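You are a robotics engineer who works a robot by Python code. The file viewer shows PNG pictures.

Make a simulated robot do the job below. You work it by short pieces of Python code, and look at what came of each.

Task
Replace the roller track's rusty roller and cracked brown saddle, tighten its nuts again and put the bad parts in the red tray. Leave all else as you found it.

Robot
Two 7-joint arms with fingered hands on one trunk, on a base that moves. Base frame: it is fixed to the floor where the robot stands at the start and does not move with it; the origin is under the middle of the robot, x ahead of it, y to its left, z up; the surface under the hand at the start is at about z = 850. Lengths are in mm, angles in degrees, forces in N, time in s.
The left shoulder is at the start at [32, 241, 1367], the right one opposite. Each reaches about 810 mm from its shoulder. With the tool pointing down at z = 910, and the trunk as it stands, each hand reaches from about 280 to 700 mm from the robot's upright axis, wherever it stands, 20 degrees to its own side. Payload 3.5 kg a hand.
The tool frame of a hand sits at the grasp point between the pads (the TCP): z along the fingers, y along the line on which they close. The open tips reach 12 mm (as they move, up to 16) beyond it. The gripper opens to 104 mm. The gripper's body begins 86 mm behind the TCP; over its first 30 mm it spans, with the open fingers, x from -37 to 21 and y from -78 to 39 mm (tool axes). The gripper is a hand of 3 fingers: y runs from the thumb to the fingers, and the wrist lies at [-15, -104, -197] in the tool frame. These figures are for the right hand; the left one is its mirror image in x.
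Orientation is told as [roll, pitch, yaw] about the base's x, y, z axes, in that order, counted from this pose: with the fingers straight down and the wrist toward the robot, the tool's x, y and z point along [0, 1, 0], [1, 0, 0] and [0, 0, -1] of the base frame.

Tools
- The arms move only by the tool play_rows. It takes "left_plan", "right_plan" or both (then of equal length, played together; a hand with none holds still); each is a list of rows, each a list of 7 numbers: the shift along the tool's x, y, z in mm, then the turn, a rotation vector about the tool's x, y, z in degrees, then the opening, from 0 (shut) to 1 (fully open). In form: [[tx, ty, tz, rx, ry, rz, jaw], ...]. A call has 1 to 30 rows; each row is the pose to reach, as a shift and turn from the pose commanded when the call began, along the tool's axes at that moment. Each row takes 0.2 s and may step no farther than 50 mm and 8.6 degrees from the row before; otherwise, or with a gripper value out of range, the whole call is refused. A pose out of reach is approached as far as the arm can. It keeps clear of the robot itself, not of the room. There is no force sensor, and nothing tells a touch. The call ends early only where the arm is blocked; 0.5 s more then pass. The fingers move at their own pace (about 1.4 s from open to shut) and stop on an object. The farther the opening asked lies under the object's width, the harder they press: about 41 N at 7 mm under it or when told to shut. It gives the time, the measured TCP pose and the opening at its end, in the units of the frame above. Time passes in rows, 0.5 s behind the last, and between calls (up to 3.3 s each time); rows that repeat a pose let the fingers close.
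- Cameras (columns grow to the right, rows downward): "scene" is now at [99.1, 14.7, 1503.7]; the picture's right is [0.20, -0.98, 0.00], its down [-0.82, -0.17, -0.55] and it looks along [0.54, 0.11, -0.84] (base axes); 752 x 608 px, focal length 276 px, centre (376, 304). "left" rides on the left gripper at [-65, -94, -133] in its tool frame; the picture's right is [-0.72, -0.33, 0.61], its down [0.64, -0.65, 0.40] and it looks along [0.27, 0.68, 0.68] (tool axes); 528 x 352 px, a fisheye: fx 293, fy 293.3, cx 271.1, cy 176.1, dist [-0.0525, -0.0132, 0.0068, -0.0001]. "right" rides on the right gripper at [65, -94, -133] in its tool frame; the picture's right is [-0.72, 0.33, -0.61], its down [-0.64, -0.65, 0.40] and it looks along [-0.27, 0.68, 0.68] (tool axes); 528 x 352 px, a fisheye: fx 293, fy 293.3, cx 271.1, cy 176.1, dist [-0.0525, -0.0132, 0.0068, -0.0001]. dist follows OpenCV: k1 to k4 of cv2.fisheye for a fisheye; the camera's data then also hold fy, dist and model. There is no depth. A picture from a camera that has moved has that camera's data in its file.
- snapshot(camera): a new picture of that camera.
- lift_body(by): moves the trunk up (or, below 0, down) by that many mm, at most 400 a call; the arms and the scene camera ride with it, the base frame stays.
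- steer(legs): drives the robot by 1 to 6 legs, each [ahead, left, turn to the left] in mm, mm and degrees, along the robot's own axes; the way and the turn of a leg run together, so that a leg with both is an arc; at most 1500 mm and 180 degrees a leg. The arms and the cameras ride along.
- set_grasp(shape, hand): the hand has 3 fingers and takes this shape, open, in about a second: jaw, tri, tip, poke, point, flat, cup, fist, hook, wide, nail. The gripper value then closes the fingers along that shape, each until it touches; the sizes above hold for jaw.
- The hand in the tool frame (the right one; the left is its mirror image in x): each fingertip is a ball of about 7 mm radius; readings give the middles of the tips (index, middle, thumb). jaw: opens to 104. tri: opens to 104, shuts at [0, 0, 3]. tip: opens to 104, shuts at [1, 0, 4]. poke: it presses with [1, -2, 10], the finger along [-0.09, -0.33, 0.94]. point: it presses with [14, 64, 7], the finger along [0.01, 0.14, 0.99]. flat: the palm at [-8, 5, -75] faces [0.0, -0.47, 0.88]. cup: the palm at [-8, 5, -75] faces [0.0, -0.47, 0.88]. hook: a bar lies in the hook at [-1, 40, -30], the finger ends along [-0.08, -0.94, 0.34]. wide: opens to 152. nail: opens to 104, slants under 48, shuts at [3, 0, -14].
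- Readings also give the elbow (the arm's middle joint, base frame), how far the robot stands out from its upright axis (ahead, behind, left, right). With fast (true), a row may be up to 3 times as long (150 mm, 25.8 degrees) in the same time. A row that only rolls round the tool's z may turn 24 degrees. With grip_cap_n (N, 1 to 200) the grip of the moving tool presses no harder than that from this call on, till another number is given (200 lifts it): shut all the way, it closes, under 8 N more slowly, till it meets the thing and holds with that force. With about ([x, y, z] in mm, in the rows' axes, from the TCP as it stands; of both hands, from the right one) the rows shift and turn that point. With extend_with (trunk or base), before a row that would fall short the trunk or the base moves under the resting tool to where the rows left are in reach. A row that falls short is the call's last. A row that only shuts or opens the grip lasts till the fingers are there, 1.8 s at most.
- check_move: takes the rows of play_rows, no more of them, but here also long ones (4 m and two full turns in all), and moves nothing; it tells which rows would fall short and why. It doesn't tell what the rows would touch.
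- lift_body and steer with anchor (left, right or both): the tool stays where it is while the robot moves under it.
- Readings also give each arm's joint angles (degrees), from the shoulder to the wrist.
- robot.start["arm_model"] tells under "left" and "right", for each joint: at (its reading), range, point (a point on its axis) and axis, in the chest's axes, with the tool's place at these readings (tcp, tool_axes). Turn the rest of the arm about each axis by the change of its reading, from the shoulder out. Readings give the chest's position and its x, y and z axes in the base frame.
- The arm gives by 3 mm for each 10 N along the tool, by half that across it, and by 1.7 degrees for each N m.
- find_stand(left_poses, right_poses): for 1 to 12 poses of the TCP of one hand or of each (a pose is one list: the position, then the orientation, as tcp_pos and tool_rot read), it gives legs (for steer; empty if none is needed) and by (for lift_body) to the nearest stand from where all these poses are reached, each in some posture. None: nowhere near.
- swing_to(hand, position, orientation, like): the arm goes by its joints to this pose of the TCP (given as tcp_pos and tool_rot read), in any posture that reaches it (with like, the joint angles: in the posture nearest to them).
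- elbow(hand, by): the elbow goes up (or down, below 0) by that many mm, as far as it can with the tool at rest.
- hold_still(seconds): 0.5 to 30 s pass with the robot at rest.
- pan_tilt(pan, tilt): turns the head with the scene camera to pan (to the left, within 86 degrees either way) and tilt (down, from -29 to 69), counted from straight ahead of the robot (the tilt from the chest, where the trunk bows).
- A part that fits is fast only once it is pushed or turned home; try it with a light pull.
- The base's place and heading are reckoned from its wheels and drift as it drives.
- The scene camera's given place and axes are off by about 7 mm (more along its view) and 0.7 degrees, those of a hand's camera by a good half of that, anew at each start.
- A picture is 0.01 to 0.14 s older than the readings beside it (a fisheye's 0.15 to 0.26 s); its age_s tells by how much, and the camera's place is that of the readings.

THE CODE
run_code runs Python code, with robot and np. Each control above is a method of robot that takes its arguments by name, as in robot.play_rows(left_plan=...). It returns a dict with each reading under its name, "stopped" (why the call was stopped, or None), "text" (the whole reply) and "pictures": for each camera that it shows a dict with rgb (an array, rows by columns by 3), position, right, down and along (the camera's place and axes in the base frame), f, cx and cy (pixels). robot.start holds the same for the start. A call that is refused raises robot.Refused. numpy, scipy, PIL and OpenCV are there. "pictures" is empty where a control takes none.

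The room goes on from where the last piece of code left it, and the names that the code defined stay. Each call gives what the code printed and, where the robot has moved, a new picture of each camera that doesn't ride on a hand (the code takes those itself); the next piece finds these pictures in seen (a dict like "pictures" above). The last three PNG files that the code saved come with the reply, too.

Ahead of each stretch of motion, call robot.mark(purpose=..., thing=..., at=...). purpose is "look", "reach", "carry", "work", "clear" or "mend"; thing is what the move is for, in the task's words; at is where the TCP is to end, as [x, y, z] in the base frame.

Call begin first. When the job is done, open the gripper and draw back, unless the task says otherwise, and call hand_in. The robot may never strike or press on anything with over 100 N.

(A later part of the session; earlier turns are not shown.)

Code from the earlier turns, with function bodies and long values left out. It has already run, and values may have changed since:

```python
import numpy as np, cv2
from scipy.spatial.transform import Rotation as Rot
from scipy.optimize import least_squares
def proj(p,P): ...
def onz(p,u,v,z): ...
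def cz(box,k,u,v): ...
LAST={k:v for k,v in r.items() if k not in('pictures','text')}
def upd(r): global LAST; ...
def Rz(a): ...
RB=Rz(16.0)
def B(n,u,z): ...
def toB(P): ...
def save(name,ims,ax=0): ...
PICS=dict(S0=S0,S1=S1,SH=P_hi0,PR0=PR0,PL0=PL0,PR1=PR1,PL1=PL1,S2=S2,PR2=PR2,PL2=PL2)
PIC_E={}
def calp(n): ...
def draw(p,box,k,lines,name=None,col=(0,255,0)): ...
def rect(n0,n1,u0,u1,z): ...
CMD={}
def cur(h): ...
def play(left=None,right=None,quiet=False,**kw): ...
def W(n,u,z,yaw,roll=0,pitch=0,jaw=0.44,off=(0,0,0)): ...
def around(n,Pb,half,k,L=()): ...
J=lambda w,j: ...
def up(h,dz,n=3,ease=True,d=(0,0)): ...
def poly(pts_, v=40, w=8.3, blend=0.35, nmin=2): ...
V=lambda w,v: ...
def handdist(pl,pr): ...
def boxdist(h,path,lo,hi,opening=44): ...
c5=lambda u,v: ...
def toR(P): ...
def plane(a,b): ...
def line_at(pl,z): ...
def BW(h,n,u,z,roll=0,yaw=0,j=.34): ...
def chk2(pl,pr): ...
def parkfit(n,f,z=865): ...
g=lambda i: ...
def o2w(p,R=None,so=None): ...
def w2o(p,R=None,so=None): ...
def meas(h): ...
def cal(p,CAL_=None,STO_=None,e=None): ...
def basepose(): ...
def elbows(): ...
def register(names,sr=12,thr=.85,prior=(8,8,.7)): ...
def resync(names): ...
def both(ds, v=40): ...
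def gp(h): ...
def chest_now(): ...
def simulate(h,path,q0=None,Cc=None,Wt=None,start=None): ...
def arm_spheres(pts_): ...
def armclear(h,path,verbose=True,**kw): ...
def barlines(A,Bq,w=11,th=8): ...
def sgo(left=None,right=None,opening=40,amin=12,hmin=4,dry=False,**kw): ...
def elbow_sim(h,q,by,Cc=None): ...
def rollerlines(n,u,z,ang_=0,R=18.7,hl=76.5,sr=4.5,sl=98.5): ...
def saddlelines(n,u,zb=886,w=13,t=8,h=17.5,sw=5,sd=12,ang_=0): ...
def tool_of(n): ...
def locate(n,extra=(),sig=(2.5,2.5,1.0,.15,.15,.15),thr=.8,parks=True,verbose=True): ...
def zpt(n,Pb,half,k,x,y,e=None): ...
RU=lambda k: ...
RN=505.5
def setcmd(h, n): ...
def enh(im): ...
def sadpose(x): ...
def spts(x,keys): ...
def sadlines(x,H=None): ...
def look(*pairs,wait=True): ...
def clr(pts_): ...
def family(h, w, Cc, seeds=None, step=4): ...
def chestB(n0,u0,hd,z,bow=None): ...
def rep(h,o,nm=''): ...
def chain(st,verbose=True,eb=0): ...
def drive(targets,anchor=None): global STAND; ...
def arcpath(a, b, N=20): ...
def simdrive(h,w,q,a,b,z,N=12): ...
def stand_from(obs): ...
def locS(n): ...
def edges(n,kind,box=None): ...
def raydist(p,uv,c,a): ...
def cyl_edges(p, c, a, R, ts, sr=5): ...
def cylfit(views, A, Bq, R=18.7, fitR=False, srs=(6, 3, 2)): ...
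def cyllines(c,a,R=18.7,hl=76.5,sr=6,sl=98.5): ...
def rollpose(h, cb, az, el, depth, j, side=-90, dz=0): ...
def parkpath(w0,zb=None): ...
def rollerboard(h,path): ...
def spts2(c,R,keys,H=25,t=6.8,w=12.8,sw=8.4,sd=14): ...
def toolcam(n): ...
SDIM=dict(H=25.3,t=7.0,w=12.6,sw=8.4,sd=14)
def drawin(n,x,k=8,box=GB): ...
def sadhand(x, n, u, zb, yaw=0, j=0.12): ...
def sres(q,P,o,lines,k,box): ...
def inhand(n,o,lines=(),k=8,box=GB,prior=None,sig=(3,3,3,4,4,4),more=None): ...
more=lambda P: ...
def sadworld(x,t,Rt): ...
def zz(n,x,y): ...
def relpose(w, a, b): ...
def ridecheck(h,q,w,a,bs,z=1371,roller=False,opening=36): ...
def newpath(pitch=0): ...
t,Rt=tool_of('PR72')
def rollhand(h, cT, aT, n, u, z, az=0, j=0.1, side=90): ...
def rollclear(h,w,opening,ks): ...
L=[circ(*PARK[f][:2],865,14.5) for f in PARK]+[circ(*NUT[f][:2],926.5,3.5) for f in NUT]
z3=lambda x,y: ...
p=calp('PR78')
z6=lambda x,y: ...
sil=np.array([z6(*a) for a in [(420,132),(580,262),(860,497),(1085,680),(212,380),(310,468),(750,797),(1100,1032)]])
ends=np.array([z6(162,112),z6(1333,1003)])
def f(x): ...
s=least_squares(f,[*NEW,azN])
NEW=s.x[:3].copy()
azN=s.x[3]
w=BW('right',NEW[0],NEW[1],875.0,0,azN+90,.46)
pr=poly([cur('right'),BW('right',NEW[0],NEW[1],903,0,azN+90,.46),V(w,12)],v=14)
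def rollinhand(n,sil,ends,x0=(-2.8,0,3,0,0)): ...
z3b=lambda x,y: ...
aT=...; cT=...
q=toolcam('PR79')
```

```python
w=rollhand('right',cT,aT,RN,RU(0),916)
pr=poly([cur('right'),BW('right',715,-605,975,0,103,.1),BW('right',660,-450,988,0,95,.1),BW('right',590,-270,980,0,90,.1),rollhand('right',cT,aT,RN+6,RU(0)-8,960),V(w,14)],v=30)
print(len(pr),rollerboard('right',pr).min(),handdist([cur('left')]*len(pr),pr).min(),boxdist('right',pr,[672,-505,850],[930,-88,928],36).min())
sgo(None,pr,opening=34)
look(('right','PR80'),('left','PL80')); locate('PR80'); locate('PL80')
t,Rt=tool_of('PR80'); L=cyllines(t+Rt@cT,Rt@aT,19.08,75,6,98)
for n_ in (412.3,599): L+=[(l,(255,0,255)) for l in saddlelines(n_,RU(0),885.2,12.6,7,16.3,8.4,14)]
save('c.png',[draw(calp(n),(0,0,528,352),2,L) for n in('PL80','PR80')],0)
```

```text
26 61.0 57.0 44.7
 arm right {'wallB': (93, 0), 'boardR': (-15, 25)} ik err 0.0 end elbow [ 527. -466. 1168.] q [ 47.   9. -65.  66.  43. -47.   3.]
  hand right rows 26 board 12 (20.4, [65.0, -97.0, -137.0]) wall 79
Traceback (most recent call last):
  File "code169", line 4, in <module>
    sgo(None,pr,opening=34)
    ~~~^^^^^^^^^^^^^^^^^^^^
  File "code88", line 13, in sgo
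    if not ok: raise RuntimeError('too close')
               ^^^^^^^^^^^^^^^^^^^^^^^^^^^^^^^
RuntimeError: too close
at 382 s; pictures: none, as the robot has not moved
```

```python
wend=rollhand('right',cT,aT,RN,RU(0),893)
print(elbows(),LAST['right_joint angles'])
for eb in (10,20,30,40):
    q,e=elbow_sim('right',LAST['right_joint angles'],eb); print(eb,e,q.round())
    o=simulate('right',pr+[wend],q0=q); rep('right',o)
```

```text
{'left': [7.0, 9.0, 1246.0], 'right': [592.0, -764.0, 1280.0]} [24.8, 73.7, -59.8, 56.8, 141.4, -59.4, -114.3]
10 [ 599. -762. 1289.] [  35.   75.  -76.   57.  149.  -58. -117.]
    clear -1@26/27 err 0.0 margin 15 elbow [ 533. -457. 1180.] q [ 51.   9. -75.  60.  49. -39.   6.]
20 [ 606. -755. 1299.] [  48.   75.  -95.   57.  157.  -56. -121.]
    clear 26@26/27 err 0.0 margin 8 elbow [ 548. -448. 1203.] q [ 57.  10. -89.  60.  55. -33.  14.]
30 [ 611. -750. 1305.] [  56.   75. -107.   57.  163.  -55. -124.]
    clear 44@26/27 err 0.0 margin 4 elbow [ 554. -441. 1219.] q [ 62.  10. -97.  60.  58. -29.  19.]
40 [ 611. -750. 1305.] [  56.   75. -107.   57.  163.  -55. -124.]
    clear 44@26/27 err 0.0 margin 4 elbow [ 554. -441. 1219.] q [ 62.  10. -97.  60.  58. -29.  19.]
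at 382 s; pictures: none, as the robot has not moved
```

```python
upd(robot.elbow(hand='right',by=24)); print(elbows(),LAST['right_joint angles'])
m,_=armclear('right',pr+[wend]); assert m>18
sgo(None,pr,opening=34)
look(('right','PR80'),('left','PL80')); locate('PR80'); locate('PL80')
t,Rt=tool_of('PR80'); L=cyllines(t+Rt@cT,Rt@aT,19.08,75,6,98)
for n_ in (412.3,599): L+=[(l,(255,0,255)) for l in saddlelines(n_,RU(0),885.2,12.6,7,16.3,8.4,14)]
save('c.png',[draw(calp(n),(0,0,528,352),2,L) for n in('PL80','PR80')],0)
```

```text
{'left': [8.0, 10.0, 1246.0], 'right': [608.0, -753.0, 1302.0]} [50.7, 75.3, -98.1, 57.1, 158.7, -55.7, -121.8]
 arm right {'wallB': (93, 0), 'boardR': (29, 26)} ik err 0.0 end elbow [ 551. -447. 1205.] q [ 59.  10. -90.  61.  55. -33.  16.]
 arm right {'wallB': (93, 0), 'boardR': (40, 25)} ik err 0.0 end elbow [ 562. -451. 1215.] q [ 60.  13. -90.  66.  54. -36.  18.]
  hand right rows 26 board 12 (20.4, [65.0, -97.0, -137.0]) wall 79
t 388.7
  right B [507.1 -87.6 920.1] rot [ 1.7 -0.2 90.9] err [ 0.8 -0.8 -0.5] [ 0.19 -0.14  0.01] w 25.9 tips [[7.3, 21.1, 3.9], [-8.8, 22.4, 3.7], [2.0, -23.4, 3.3]]
{'left': [8.0, 10.0, 1246.0], 'right': [558.0, -453.0, 1202.0]}
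PR80 {'lb02': 0.1, 'lb12': 0.1, 'pNL': 0.0} 
   true tool - reading [-0.1  0.5 -0.9]  true - CMD [ 1.6  0.2 -1.1] [ 0.04 -0.07 -0.07] ball [510.6 -86.3 915.9]
PL80 {'bL': 0.2, 'lb02': 0.0, 'pFL': 0.1, 'pNR': 0.1, 'pNL': 0.1} 
   true tool - reading [-0.  -0.6 -0.5]  true - CMD [ 0.2  0.2 -0.4] [-0.02 -0.09 -0.08] ball [ 341.2 -130.6 1044.5]
at 389 s; pictures: scene, c.png
```

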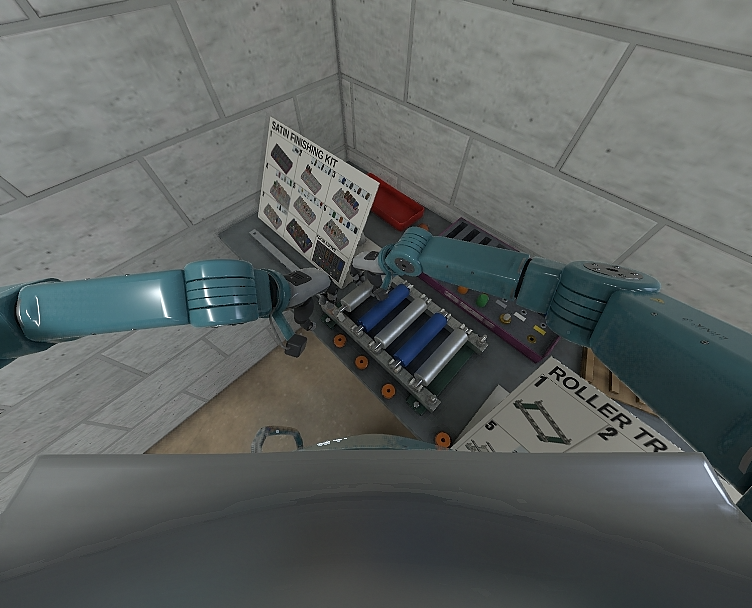

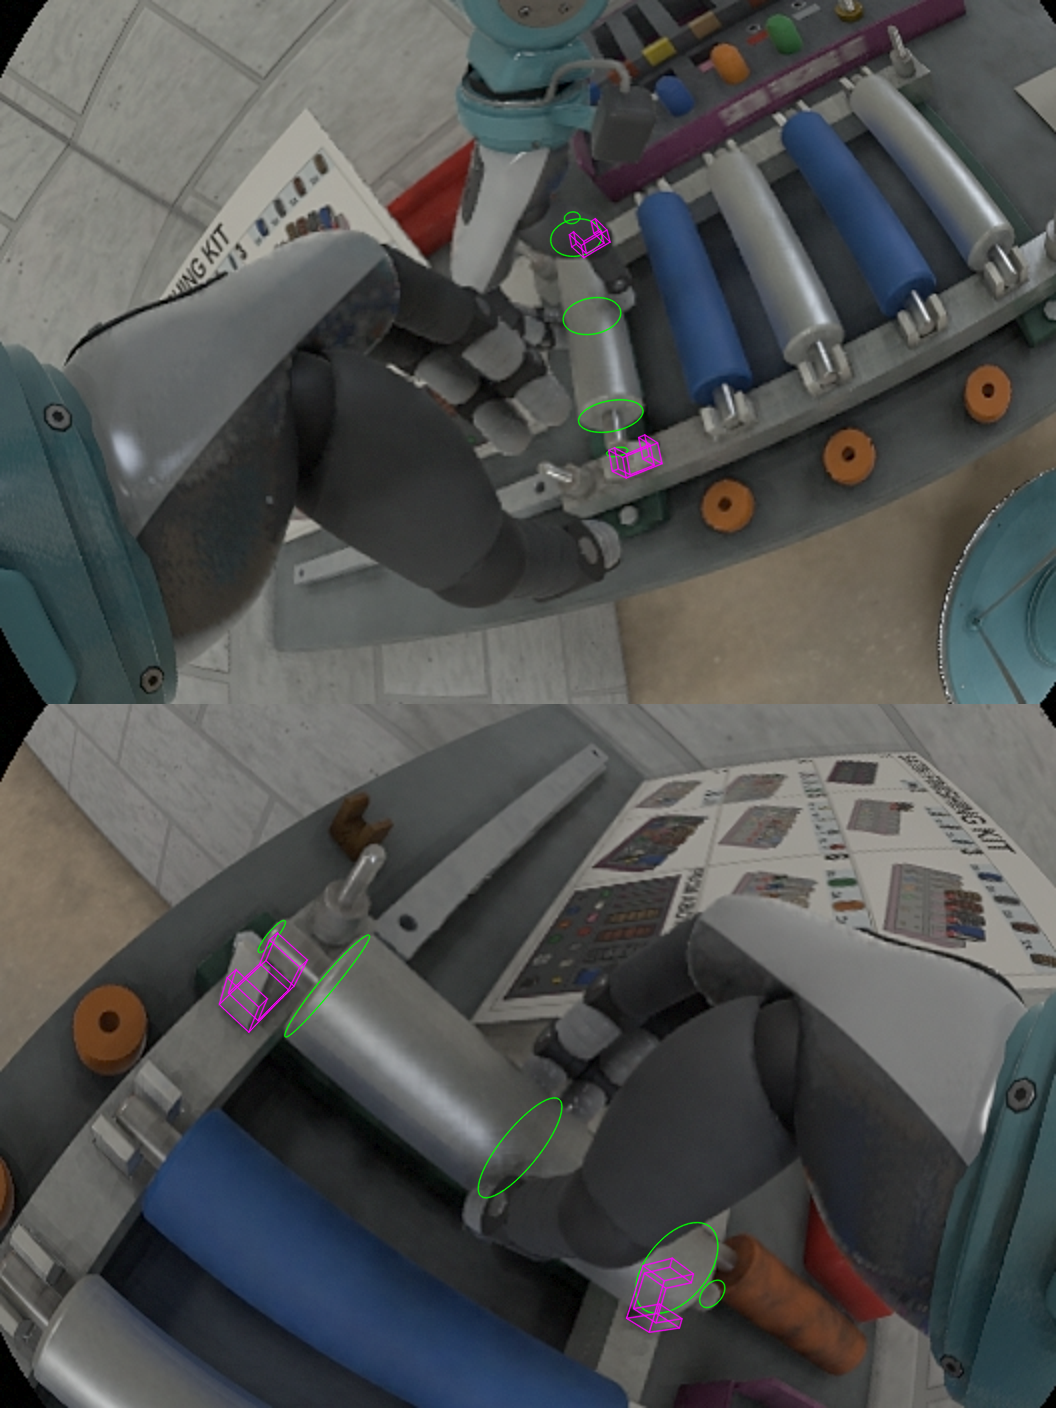

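```python
L=cyllines(t+Rt@cT,Rt@aT,19.08,75,6,98)
S=[]
for n_ in (412.3,599): S+=[(l,(255,0,255)) for l in saddlelines(n_,RU(0),885.2,12.6,7,16.3,8.4,14)]
b1=(280,190,340,250); b2=(100,95,190,185); b3=(290,245,380,335)
save('a.png',[np.concatenate([enh(draw(calp('PL80'),b1,10,l)),enh(cv2.resize(draw(calp('PR80'),b2,7,l),(600,600))),enh(cv2.resize(draw(calp('PR80'),b3,7,l),(600,600)))],1) for l in([],L+S)],0)
```

```text
at 389 s; pictures: a.png
```

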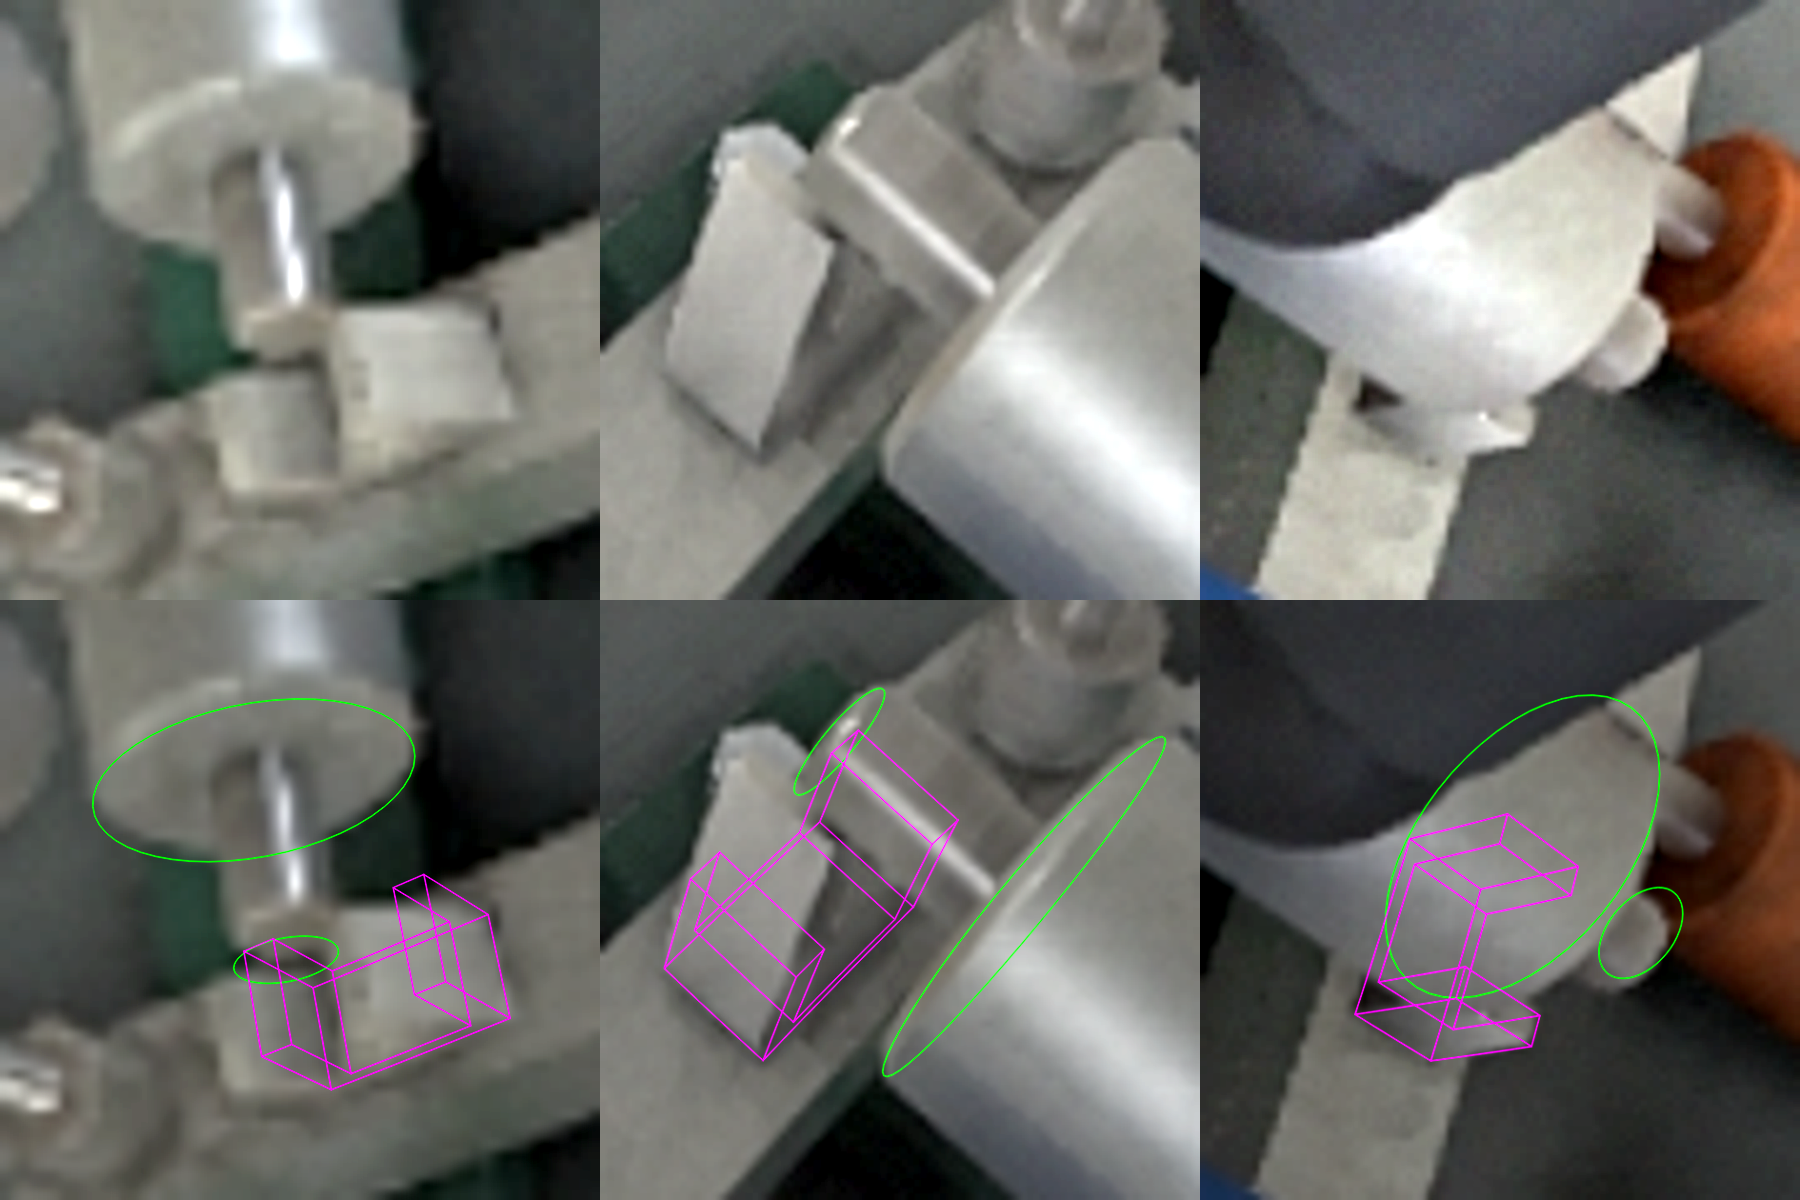

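```python
S=[(l,(255,0,255)) for l in saddlelines(412.3,RU(0),885.2,12.6,7,16.3,8.4,14)]
names=['PL57','PL58','PL59','PL60','PL61','PL72','PL77','PR80']
ims=[enh(around(n,[412.3,RU(0),897],30,8,S)) for n in names]
save('a.png',[np.concatenate(ims[:4],1),np.concatenate(ims[4:],1)],0)
ims=[enh(around(n,[412.3,RU(0),897],30,8,[])) for n in names]
save('b.png',[np.concatenate(ims[:4],1),np.concatenate(ims[4:],1)],0)
```

```text
at 389 s; pictures: a.png, b.png
```

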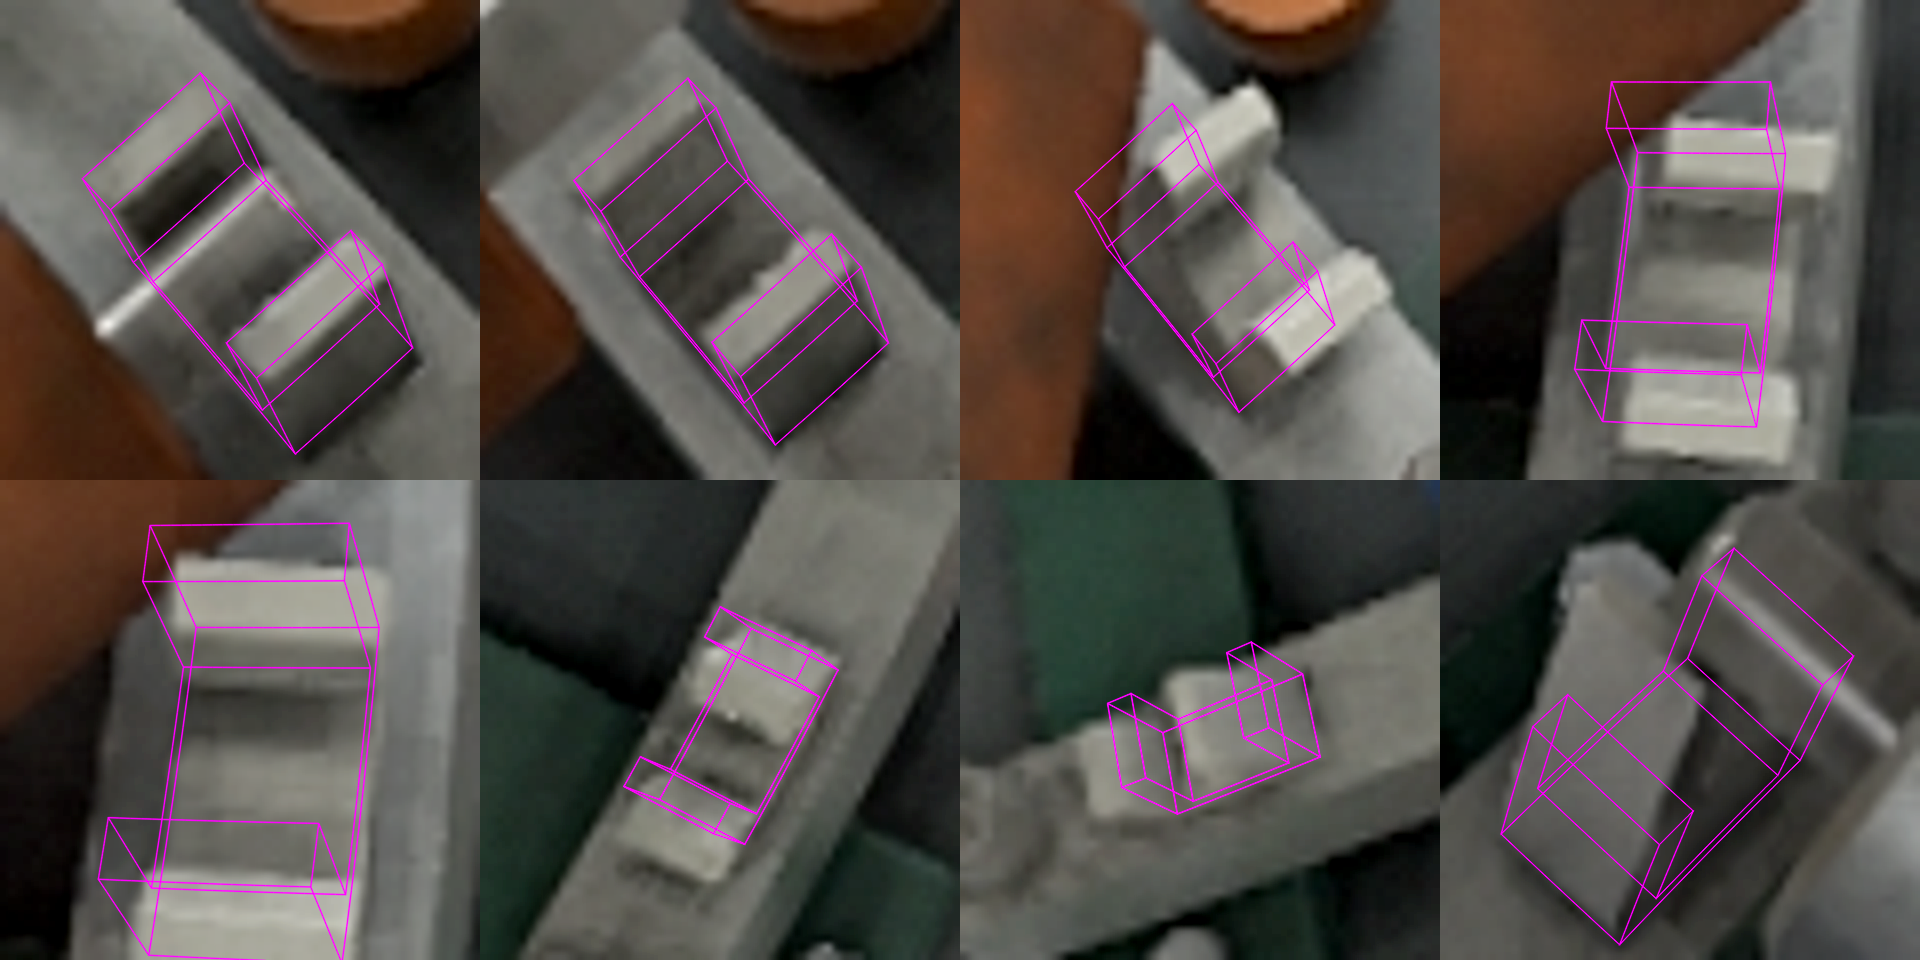

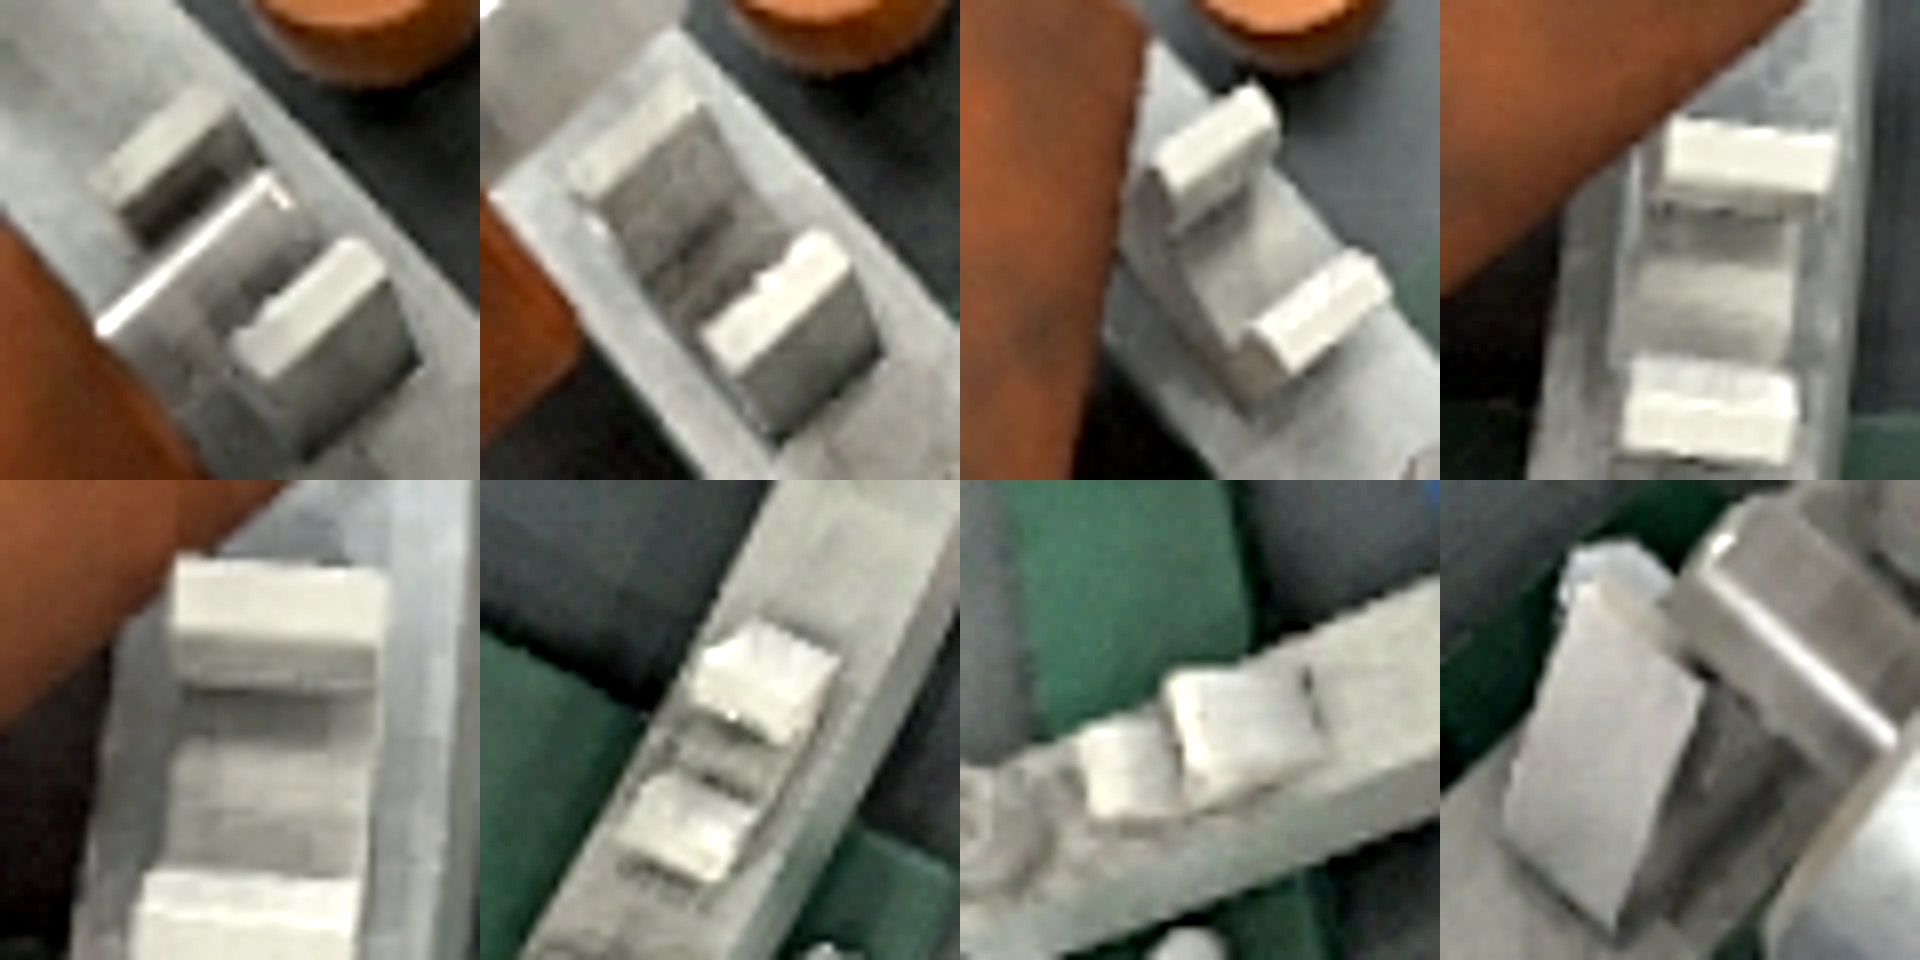

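```python
Pc=[412.3,RU(0),897]
def zb(n,Pb=Pc,half=30): uv=proj(calp(n),B(*Pb)).round().astype(int); return (uv[0]-half,uv[1]-half)
O={'PL59':{(1,-1,0):(190,160),(-1,-1,0):(293,85),(1,1,0):(332,375),(-1,1,0):(435,293)},'PL60':{(1,-1,0):(228,120),(-1,-1,0):(398,130),(1,1,0):(180,448),(-1,1,0):(352,465)},'PL61':{(1,-1,0):(175,75),(-1,-1,0):(388,88)},'PR80':{(-1,-1,0):(128,125),(1,-1,0):(265,205)}}
def f(x):
    R=Rot.from_rotvec(np.radians(x[3:])).as_matrix()
    return np.concatenate([sres(calp(n),lambda keys:spts2(x[:3],R,keys,**SDIM)@RB.T,o,(),8,zb(n)) for n,o in O.items()])
s=least_squares(f,[412,-88,880,-15,0,0],loss='soft_l1'); xs=s.x; print(xs.round(1),s.fun.round(1))
R=Rot.from_rotvec(np.radians(xs[3:])).as_matrix()
for k in ((0,-1,2),(0,1,2),(0,-1,0),(0,-.5,0),(0,1,0),(0,.5,0),(0,-.5,1),(0,.5,1)): print(k,spts2(xs[:3],R,[k],**SDIM).round(1))
Lt=[l@R.T+xs[:3] for l in saddlelines(0,0,0,12.6,7,25.3,8.4,14)]+[(rect(404.8,419.8,RU(0)-13.7,RU(0)+13.7,885.2),(255,0,255))]
ims=[enh(around(n,Pc,30,8,Lt)) for n in ['PL59','PL60','PL61','PL72','PL77','PL80','PR80','PR77']]
save('a.png',[np.concatenate(ims[:4],1),np.concatenate(ims[4:],1)],0)
```

```text
[413.8 -86.5 882.1 -15.5 -14.9   1.7] [-1.6  1.6 -2.3  0.9 -0.4 -0.7 -1.2 -1.2 -2.6  0.6 -2.9  0.2 -0.1 -0.5 -0.4 -1.9  1.2  1.3  1.7  1.  -0.9 -1.4 -0.7 -1.4]
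(0, -1, 2) [[413.8 -98.7 885.4]]
(0, 1, 2) [[413.9 -74.4 878.7]]
(0, -1, 0) [[407.3 -92.1 909. ]]
(0, -0.5, 0) [[407.3 -88.1 907.9]]
(0, 1, 0) [[407.4 -67.8 902.3]]
(0, 0.5, 0) [[407.4 -71.9 903.4]]
(0, -0.5, 1) [[410.9 -91.7 894.8]]
(0, 0.5, 1) [[411.  -75.5 890.3]]
at 389 s; pictures: a.png
```

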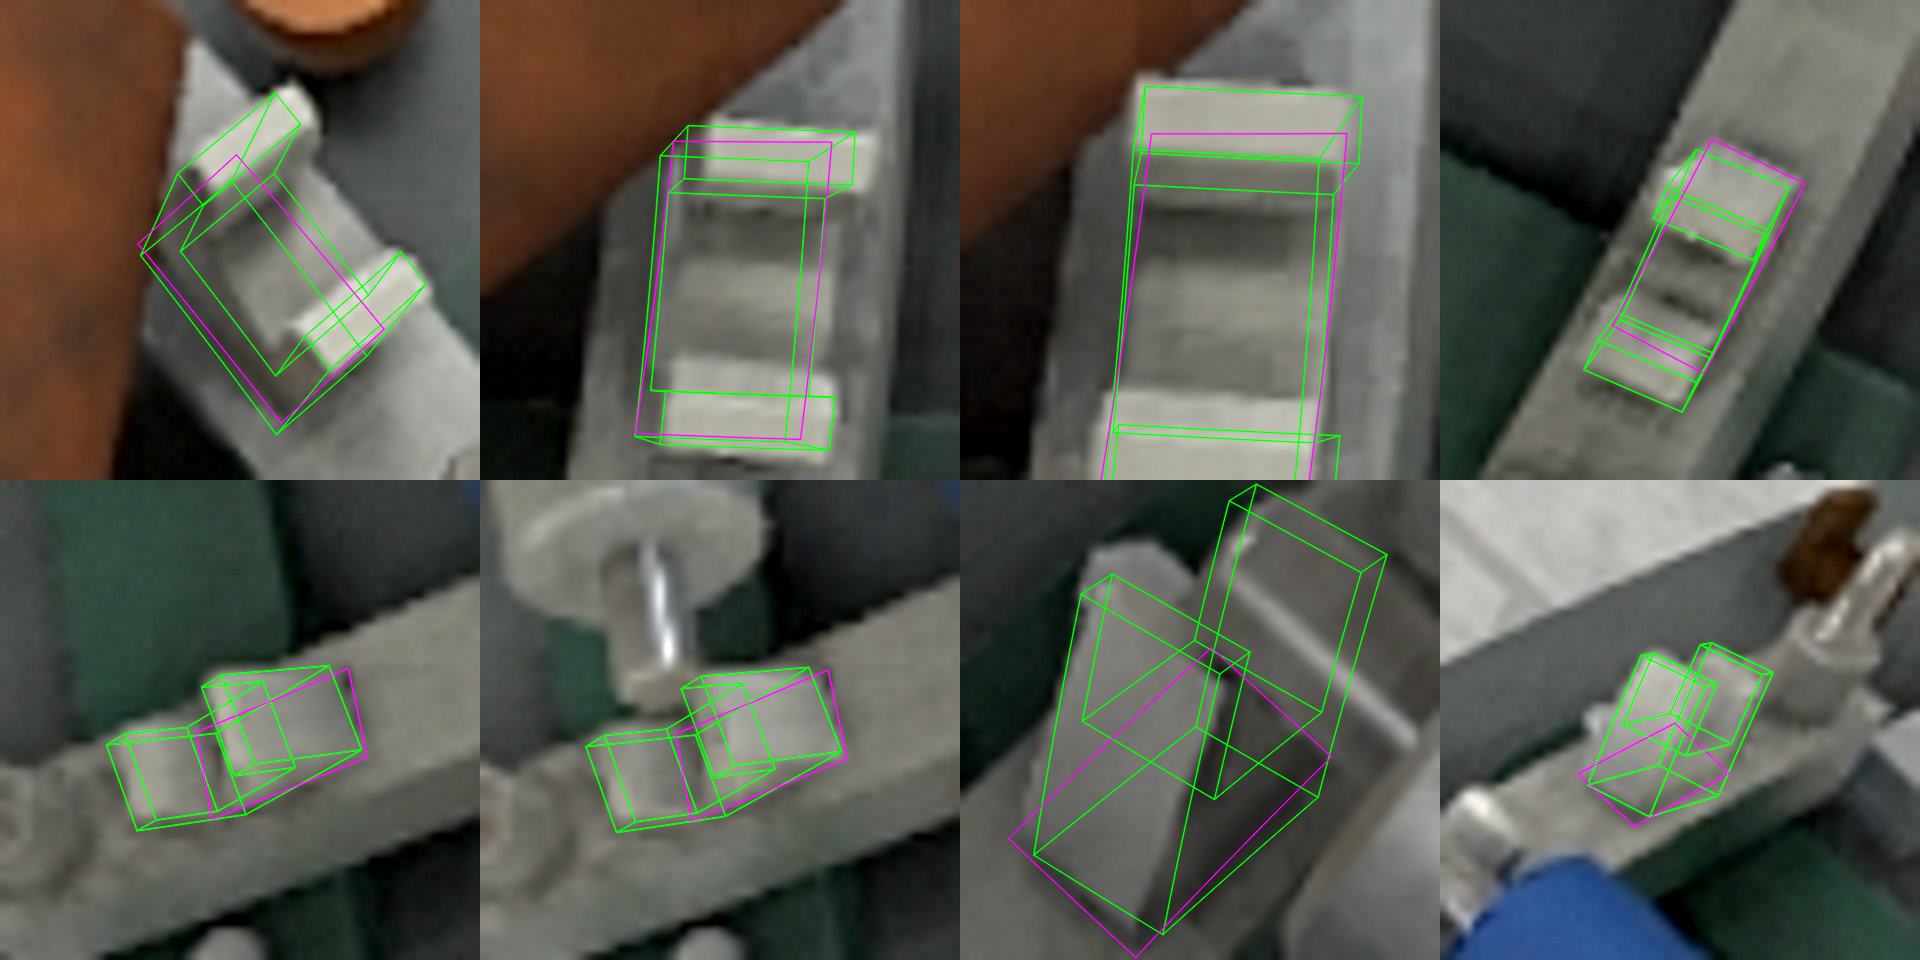

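```python
setcmd('left','PL80'); setcmd('right','PR80')
def tipL(n,u,z,yaw=0,j=0.): return W(n,u,z,yaw,jaw=j,off=(2.5,7,3.8))   # middle of the two finger balls, hand shut
wl=tipL(378,-82,901)
pl=poly([cur('left'),tipL(360,-90,960,5,.1),tipL(374,-82,915),V(wl,10)],v=30)
c=cur('right'); wr=(c[0]+RB@[48,-6,22],c[1],.1)
pr=poly([c,V((c[0]+RB@[6,0,14],c[1],.1),10),wr],v=14)
print(len(pl),len(pr),boxdist('left',pl,[398,-100,850],[422,-65,910],0).min(),boxdist('left',pl,[404,-51,850],[420,-34,927],0).min())
robot.mark(purpose='mend',thing='saddle knocked askew by the fallen roller',at=wl[0].tolist())
sgo(pl,pr,opening=20,grip_cap_n=30)
look(('right','PR81'),('left','PL81')); locate('PR81'); locate('PL81')
save('a.png',[np.concatenate([enh(around(n,Pc,40,10,l)) for n in('PL81','PR81')],1) for l in([],Lt)],0)
```

```text
8 6 4.9 13.8
 arm left {} ik err 0.1 end elbow [  20.   -3. 1218.] q [ 53.  42. -92. 100.  34. -36.  34.]
  hand left rows 8 board 7 (114.5, [12.0, 30.0, -18.0]) wall 472
 arm right {'boardR': (33, 0)} ik err 0.1 end elbow [ 576. -464. 1223.] q [ 62.  16. -84.  64.  63. -38.   6.]
  hand right rows 6 board 2 (33.8, [-13.0, 39.0, -42.0]) wall 300
  hands apart 58.0
t 391.3
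  left B [372.1 -83.9 905.2] rot [-0.1  0.  -0.2] err [1.1 0.6 0.4] [-0.1   0.   -0.19] w 0.0 tips [[-6.1, 3.6, 3.7], [10.8, 3.6, 4.0], [-0.2, -7.1, 2.5]]
  right B [555.6 -92.8 942. ] rot [ 1.8  0.  90.8] err [-0.3 -0.1  0.5] [-0.01 -0.04 -0.09] w 25.9 tips [[7.3, 21.1, 3.9], [-8.8, 22.4, 3.7], [2.0, -23.4, 3.3]]
{'left': [20.0, -6.0, 1217.0], 'right': [575.0, -465.0, 1220.0]}
PR81 {'lb01': 0.1, 'lb02': 0.1, 'pNL': 0.0} 
   true tool - reading [-0.   0.5 -1.3]  true - CMD [ 0.5  0.6 -0.4] [ 0.   -0.09 -0.04] ball [559.1 -91.8 937.4]
PL81 {'lb02': 0.1, 'pFL': 0.0, 'pNL': 0.1} 
   true tool - reading [-0.2 -0.8 -0.2]  true - CMD [ 0.5 -0.3  0.4] [-0.08  0.04 -0.15] ball [371.8 -82.4 901.6]
at 392 s; pictures: scene, a.png
```

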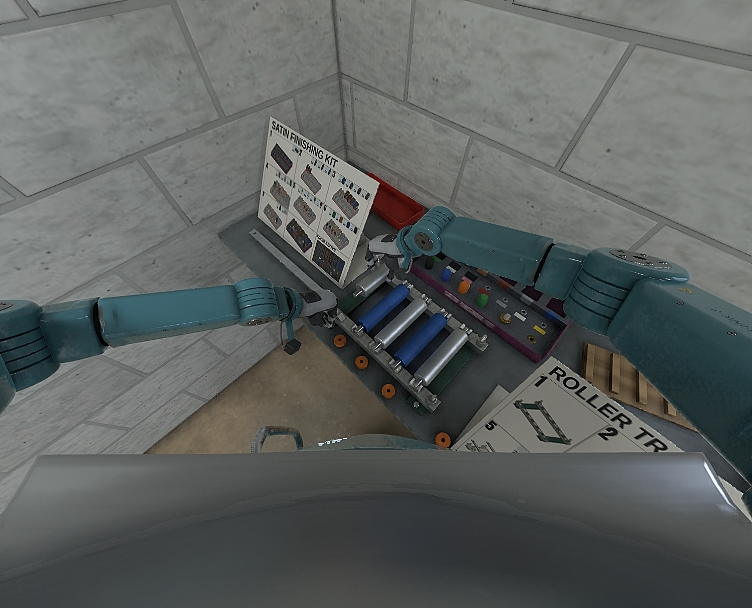

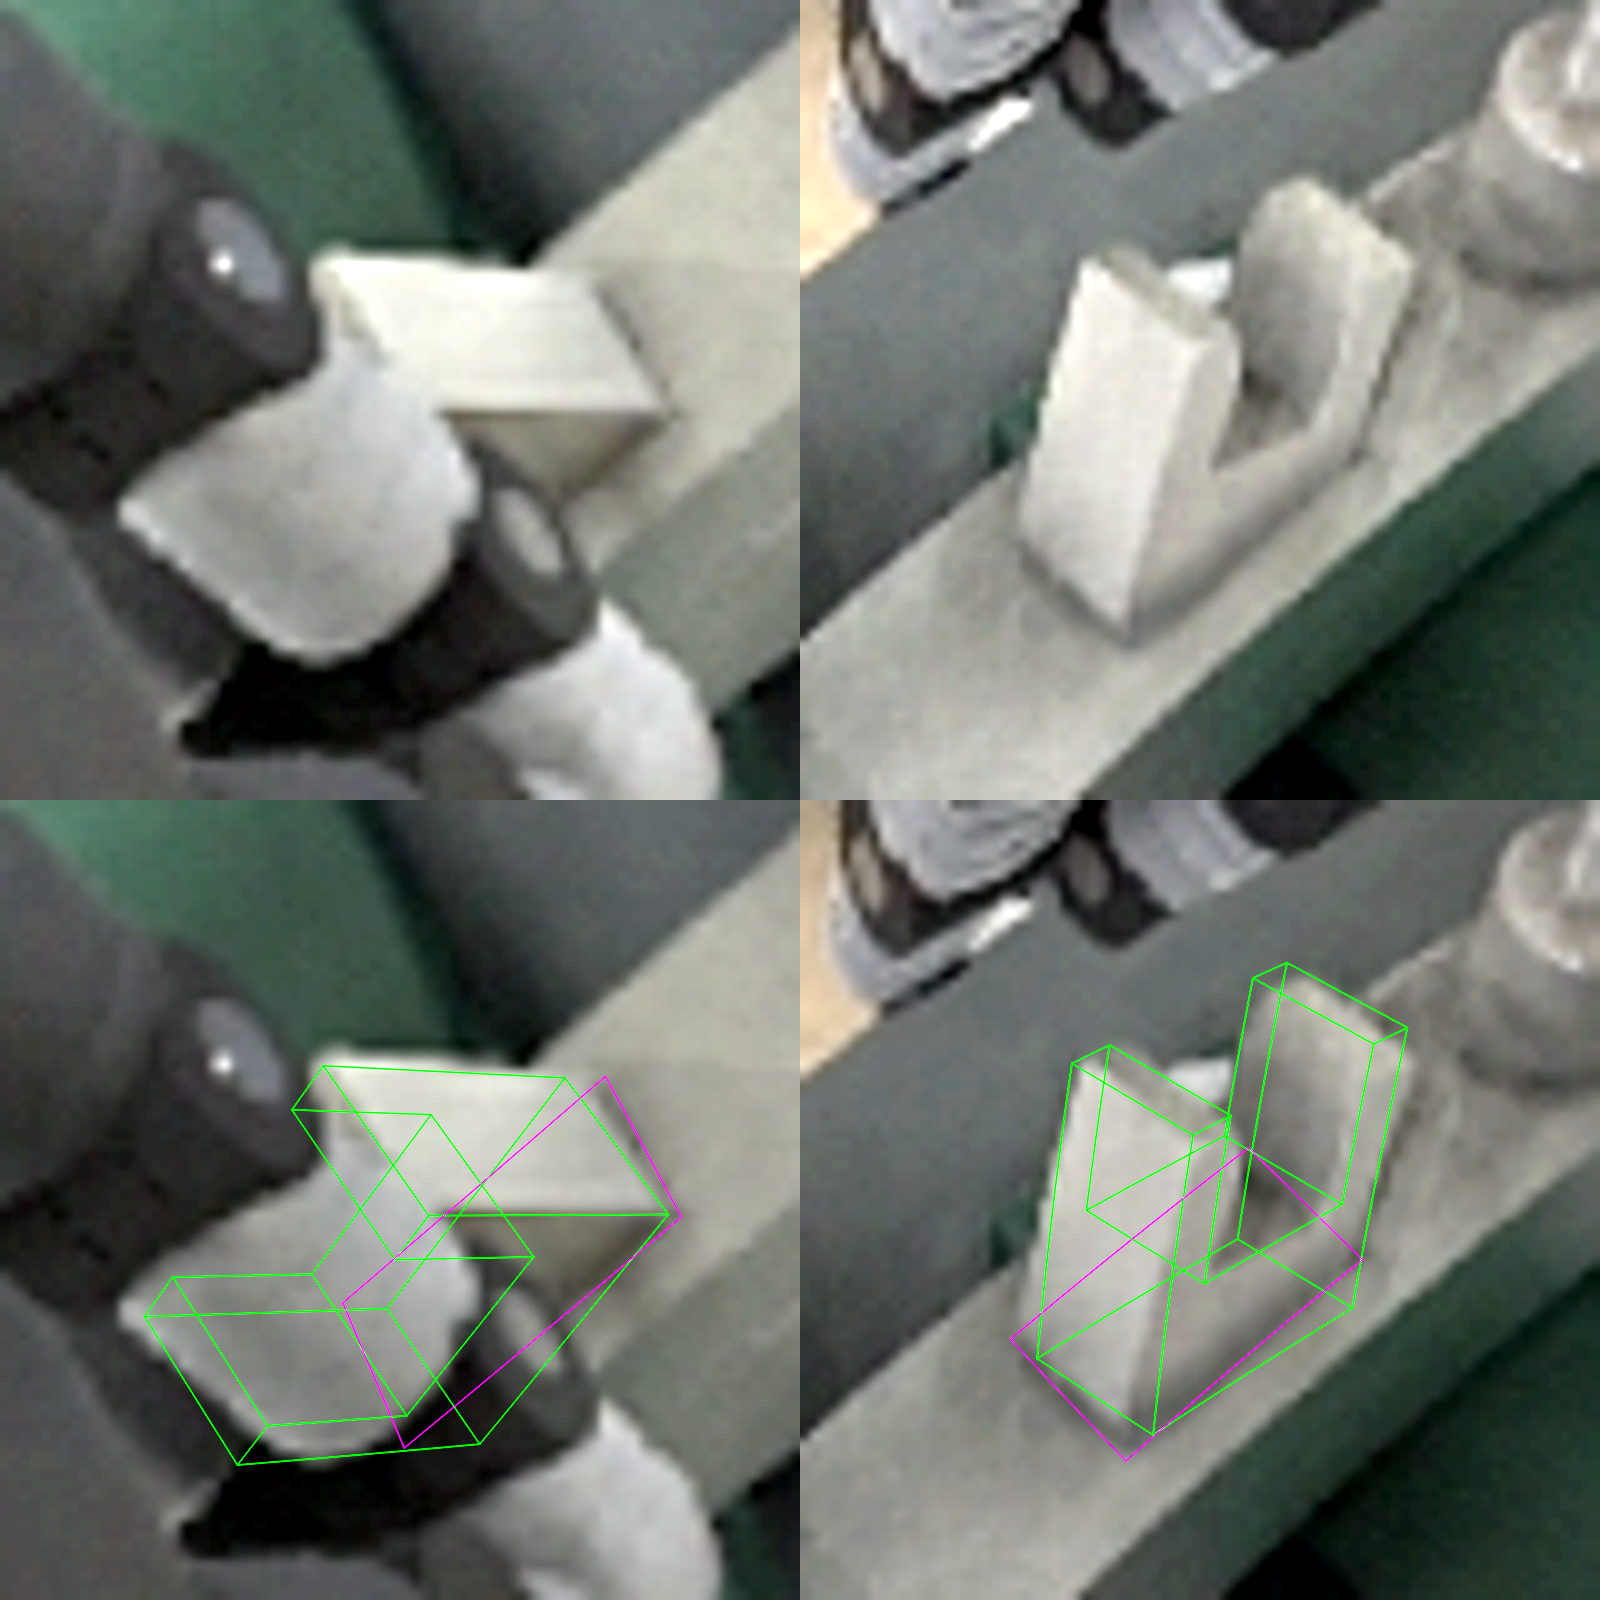

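```python
setcmd('left','PL81')
def tipL(n,u,z,yaw=0,j=0.): return W(n,u,z,yaw,jaw=j,off=(2.5,3.6,3.8))
play([tipL(n_,-84,901) for n_ in (380,384,387,389.5,392,394)],None)
look(('right','PR82'),('left','PL82')); locate('PL82')
def samecam(n,m): PIC_E[n]=PIC_E[m]; PICS[n].update({k:PICS[m][k] for k in('position','right','down','along','tool')})
samecam('PR82','PR81')
S=[(l,(255,0,255)) for l in saddlelines(412.3,RU(0),885.2,12.6,7,16.3,8.4,14)]
save('a.png',[np.concatenate([enh(around(n,Pc,40,10,l)) for n in('PL82','PR82')],1) for l in([],S)],0)
```

```text
t 393.3
  left B [391.6 -86.2 904.6] rot [-0.1  0.  -0.2] err [ 1.2  0.3 -0.2] [-0.1   0.   -0.19] w 0.0 tips [[-5.6, 1.3, 4.0], [9.9, 1.0, 3.2], [1.3, -0.6, 1.1]]
PL82 {'bL': 0.3, 'lb02': 0.2, 'pFL': 0.1, 'pNL': 0.2} 
   true tool - reading [-0.9  0.1  0. ]  true - CMD [ 0.3  0.3 -0.1] [-0.05 -0.01 -0.12] ball [391.  -83.7 901.1]
at 394 s; pictures: scene, a.png
```

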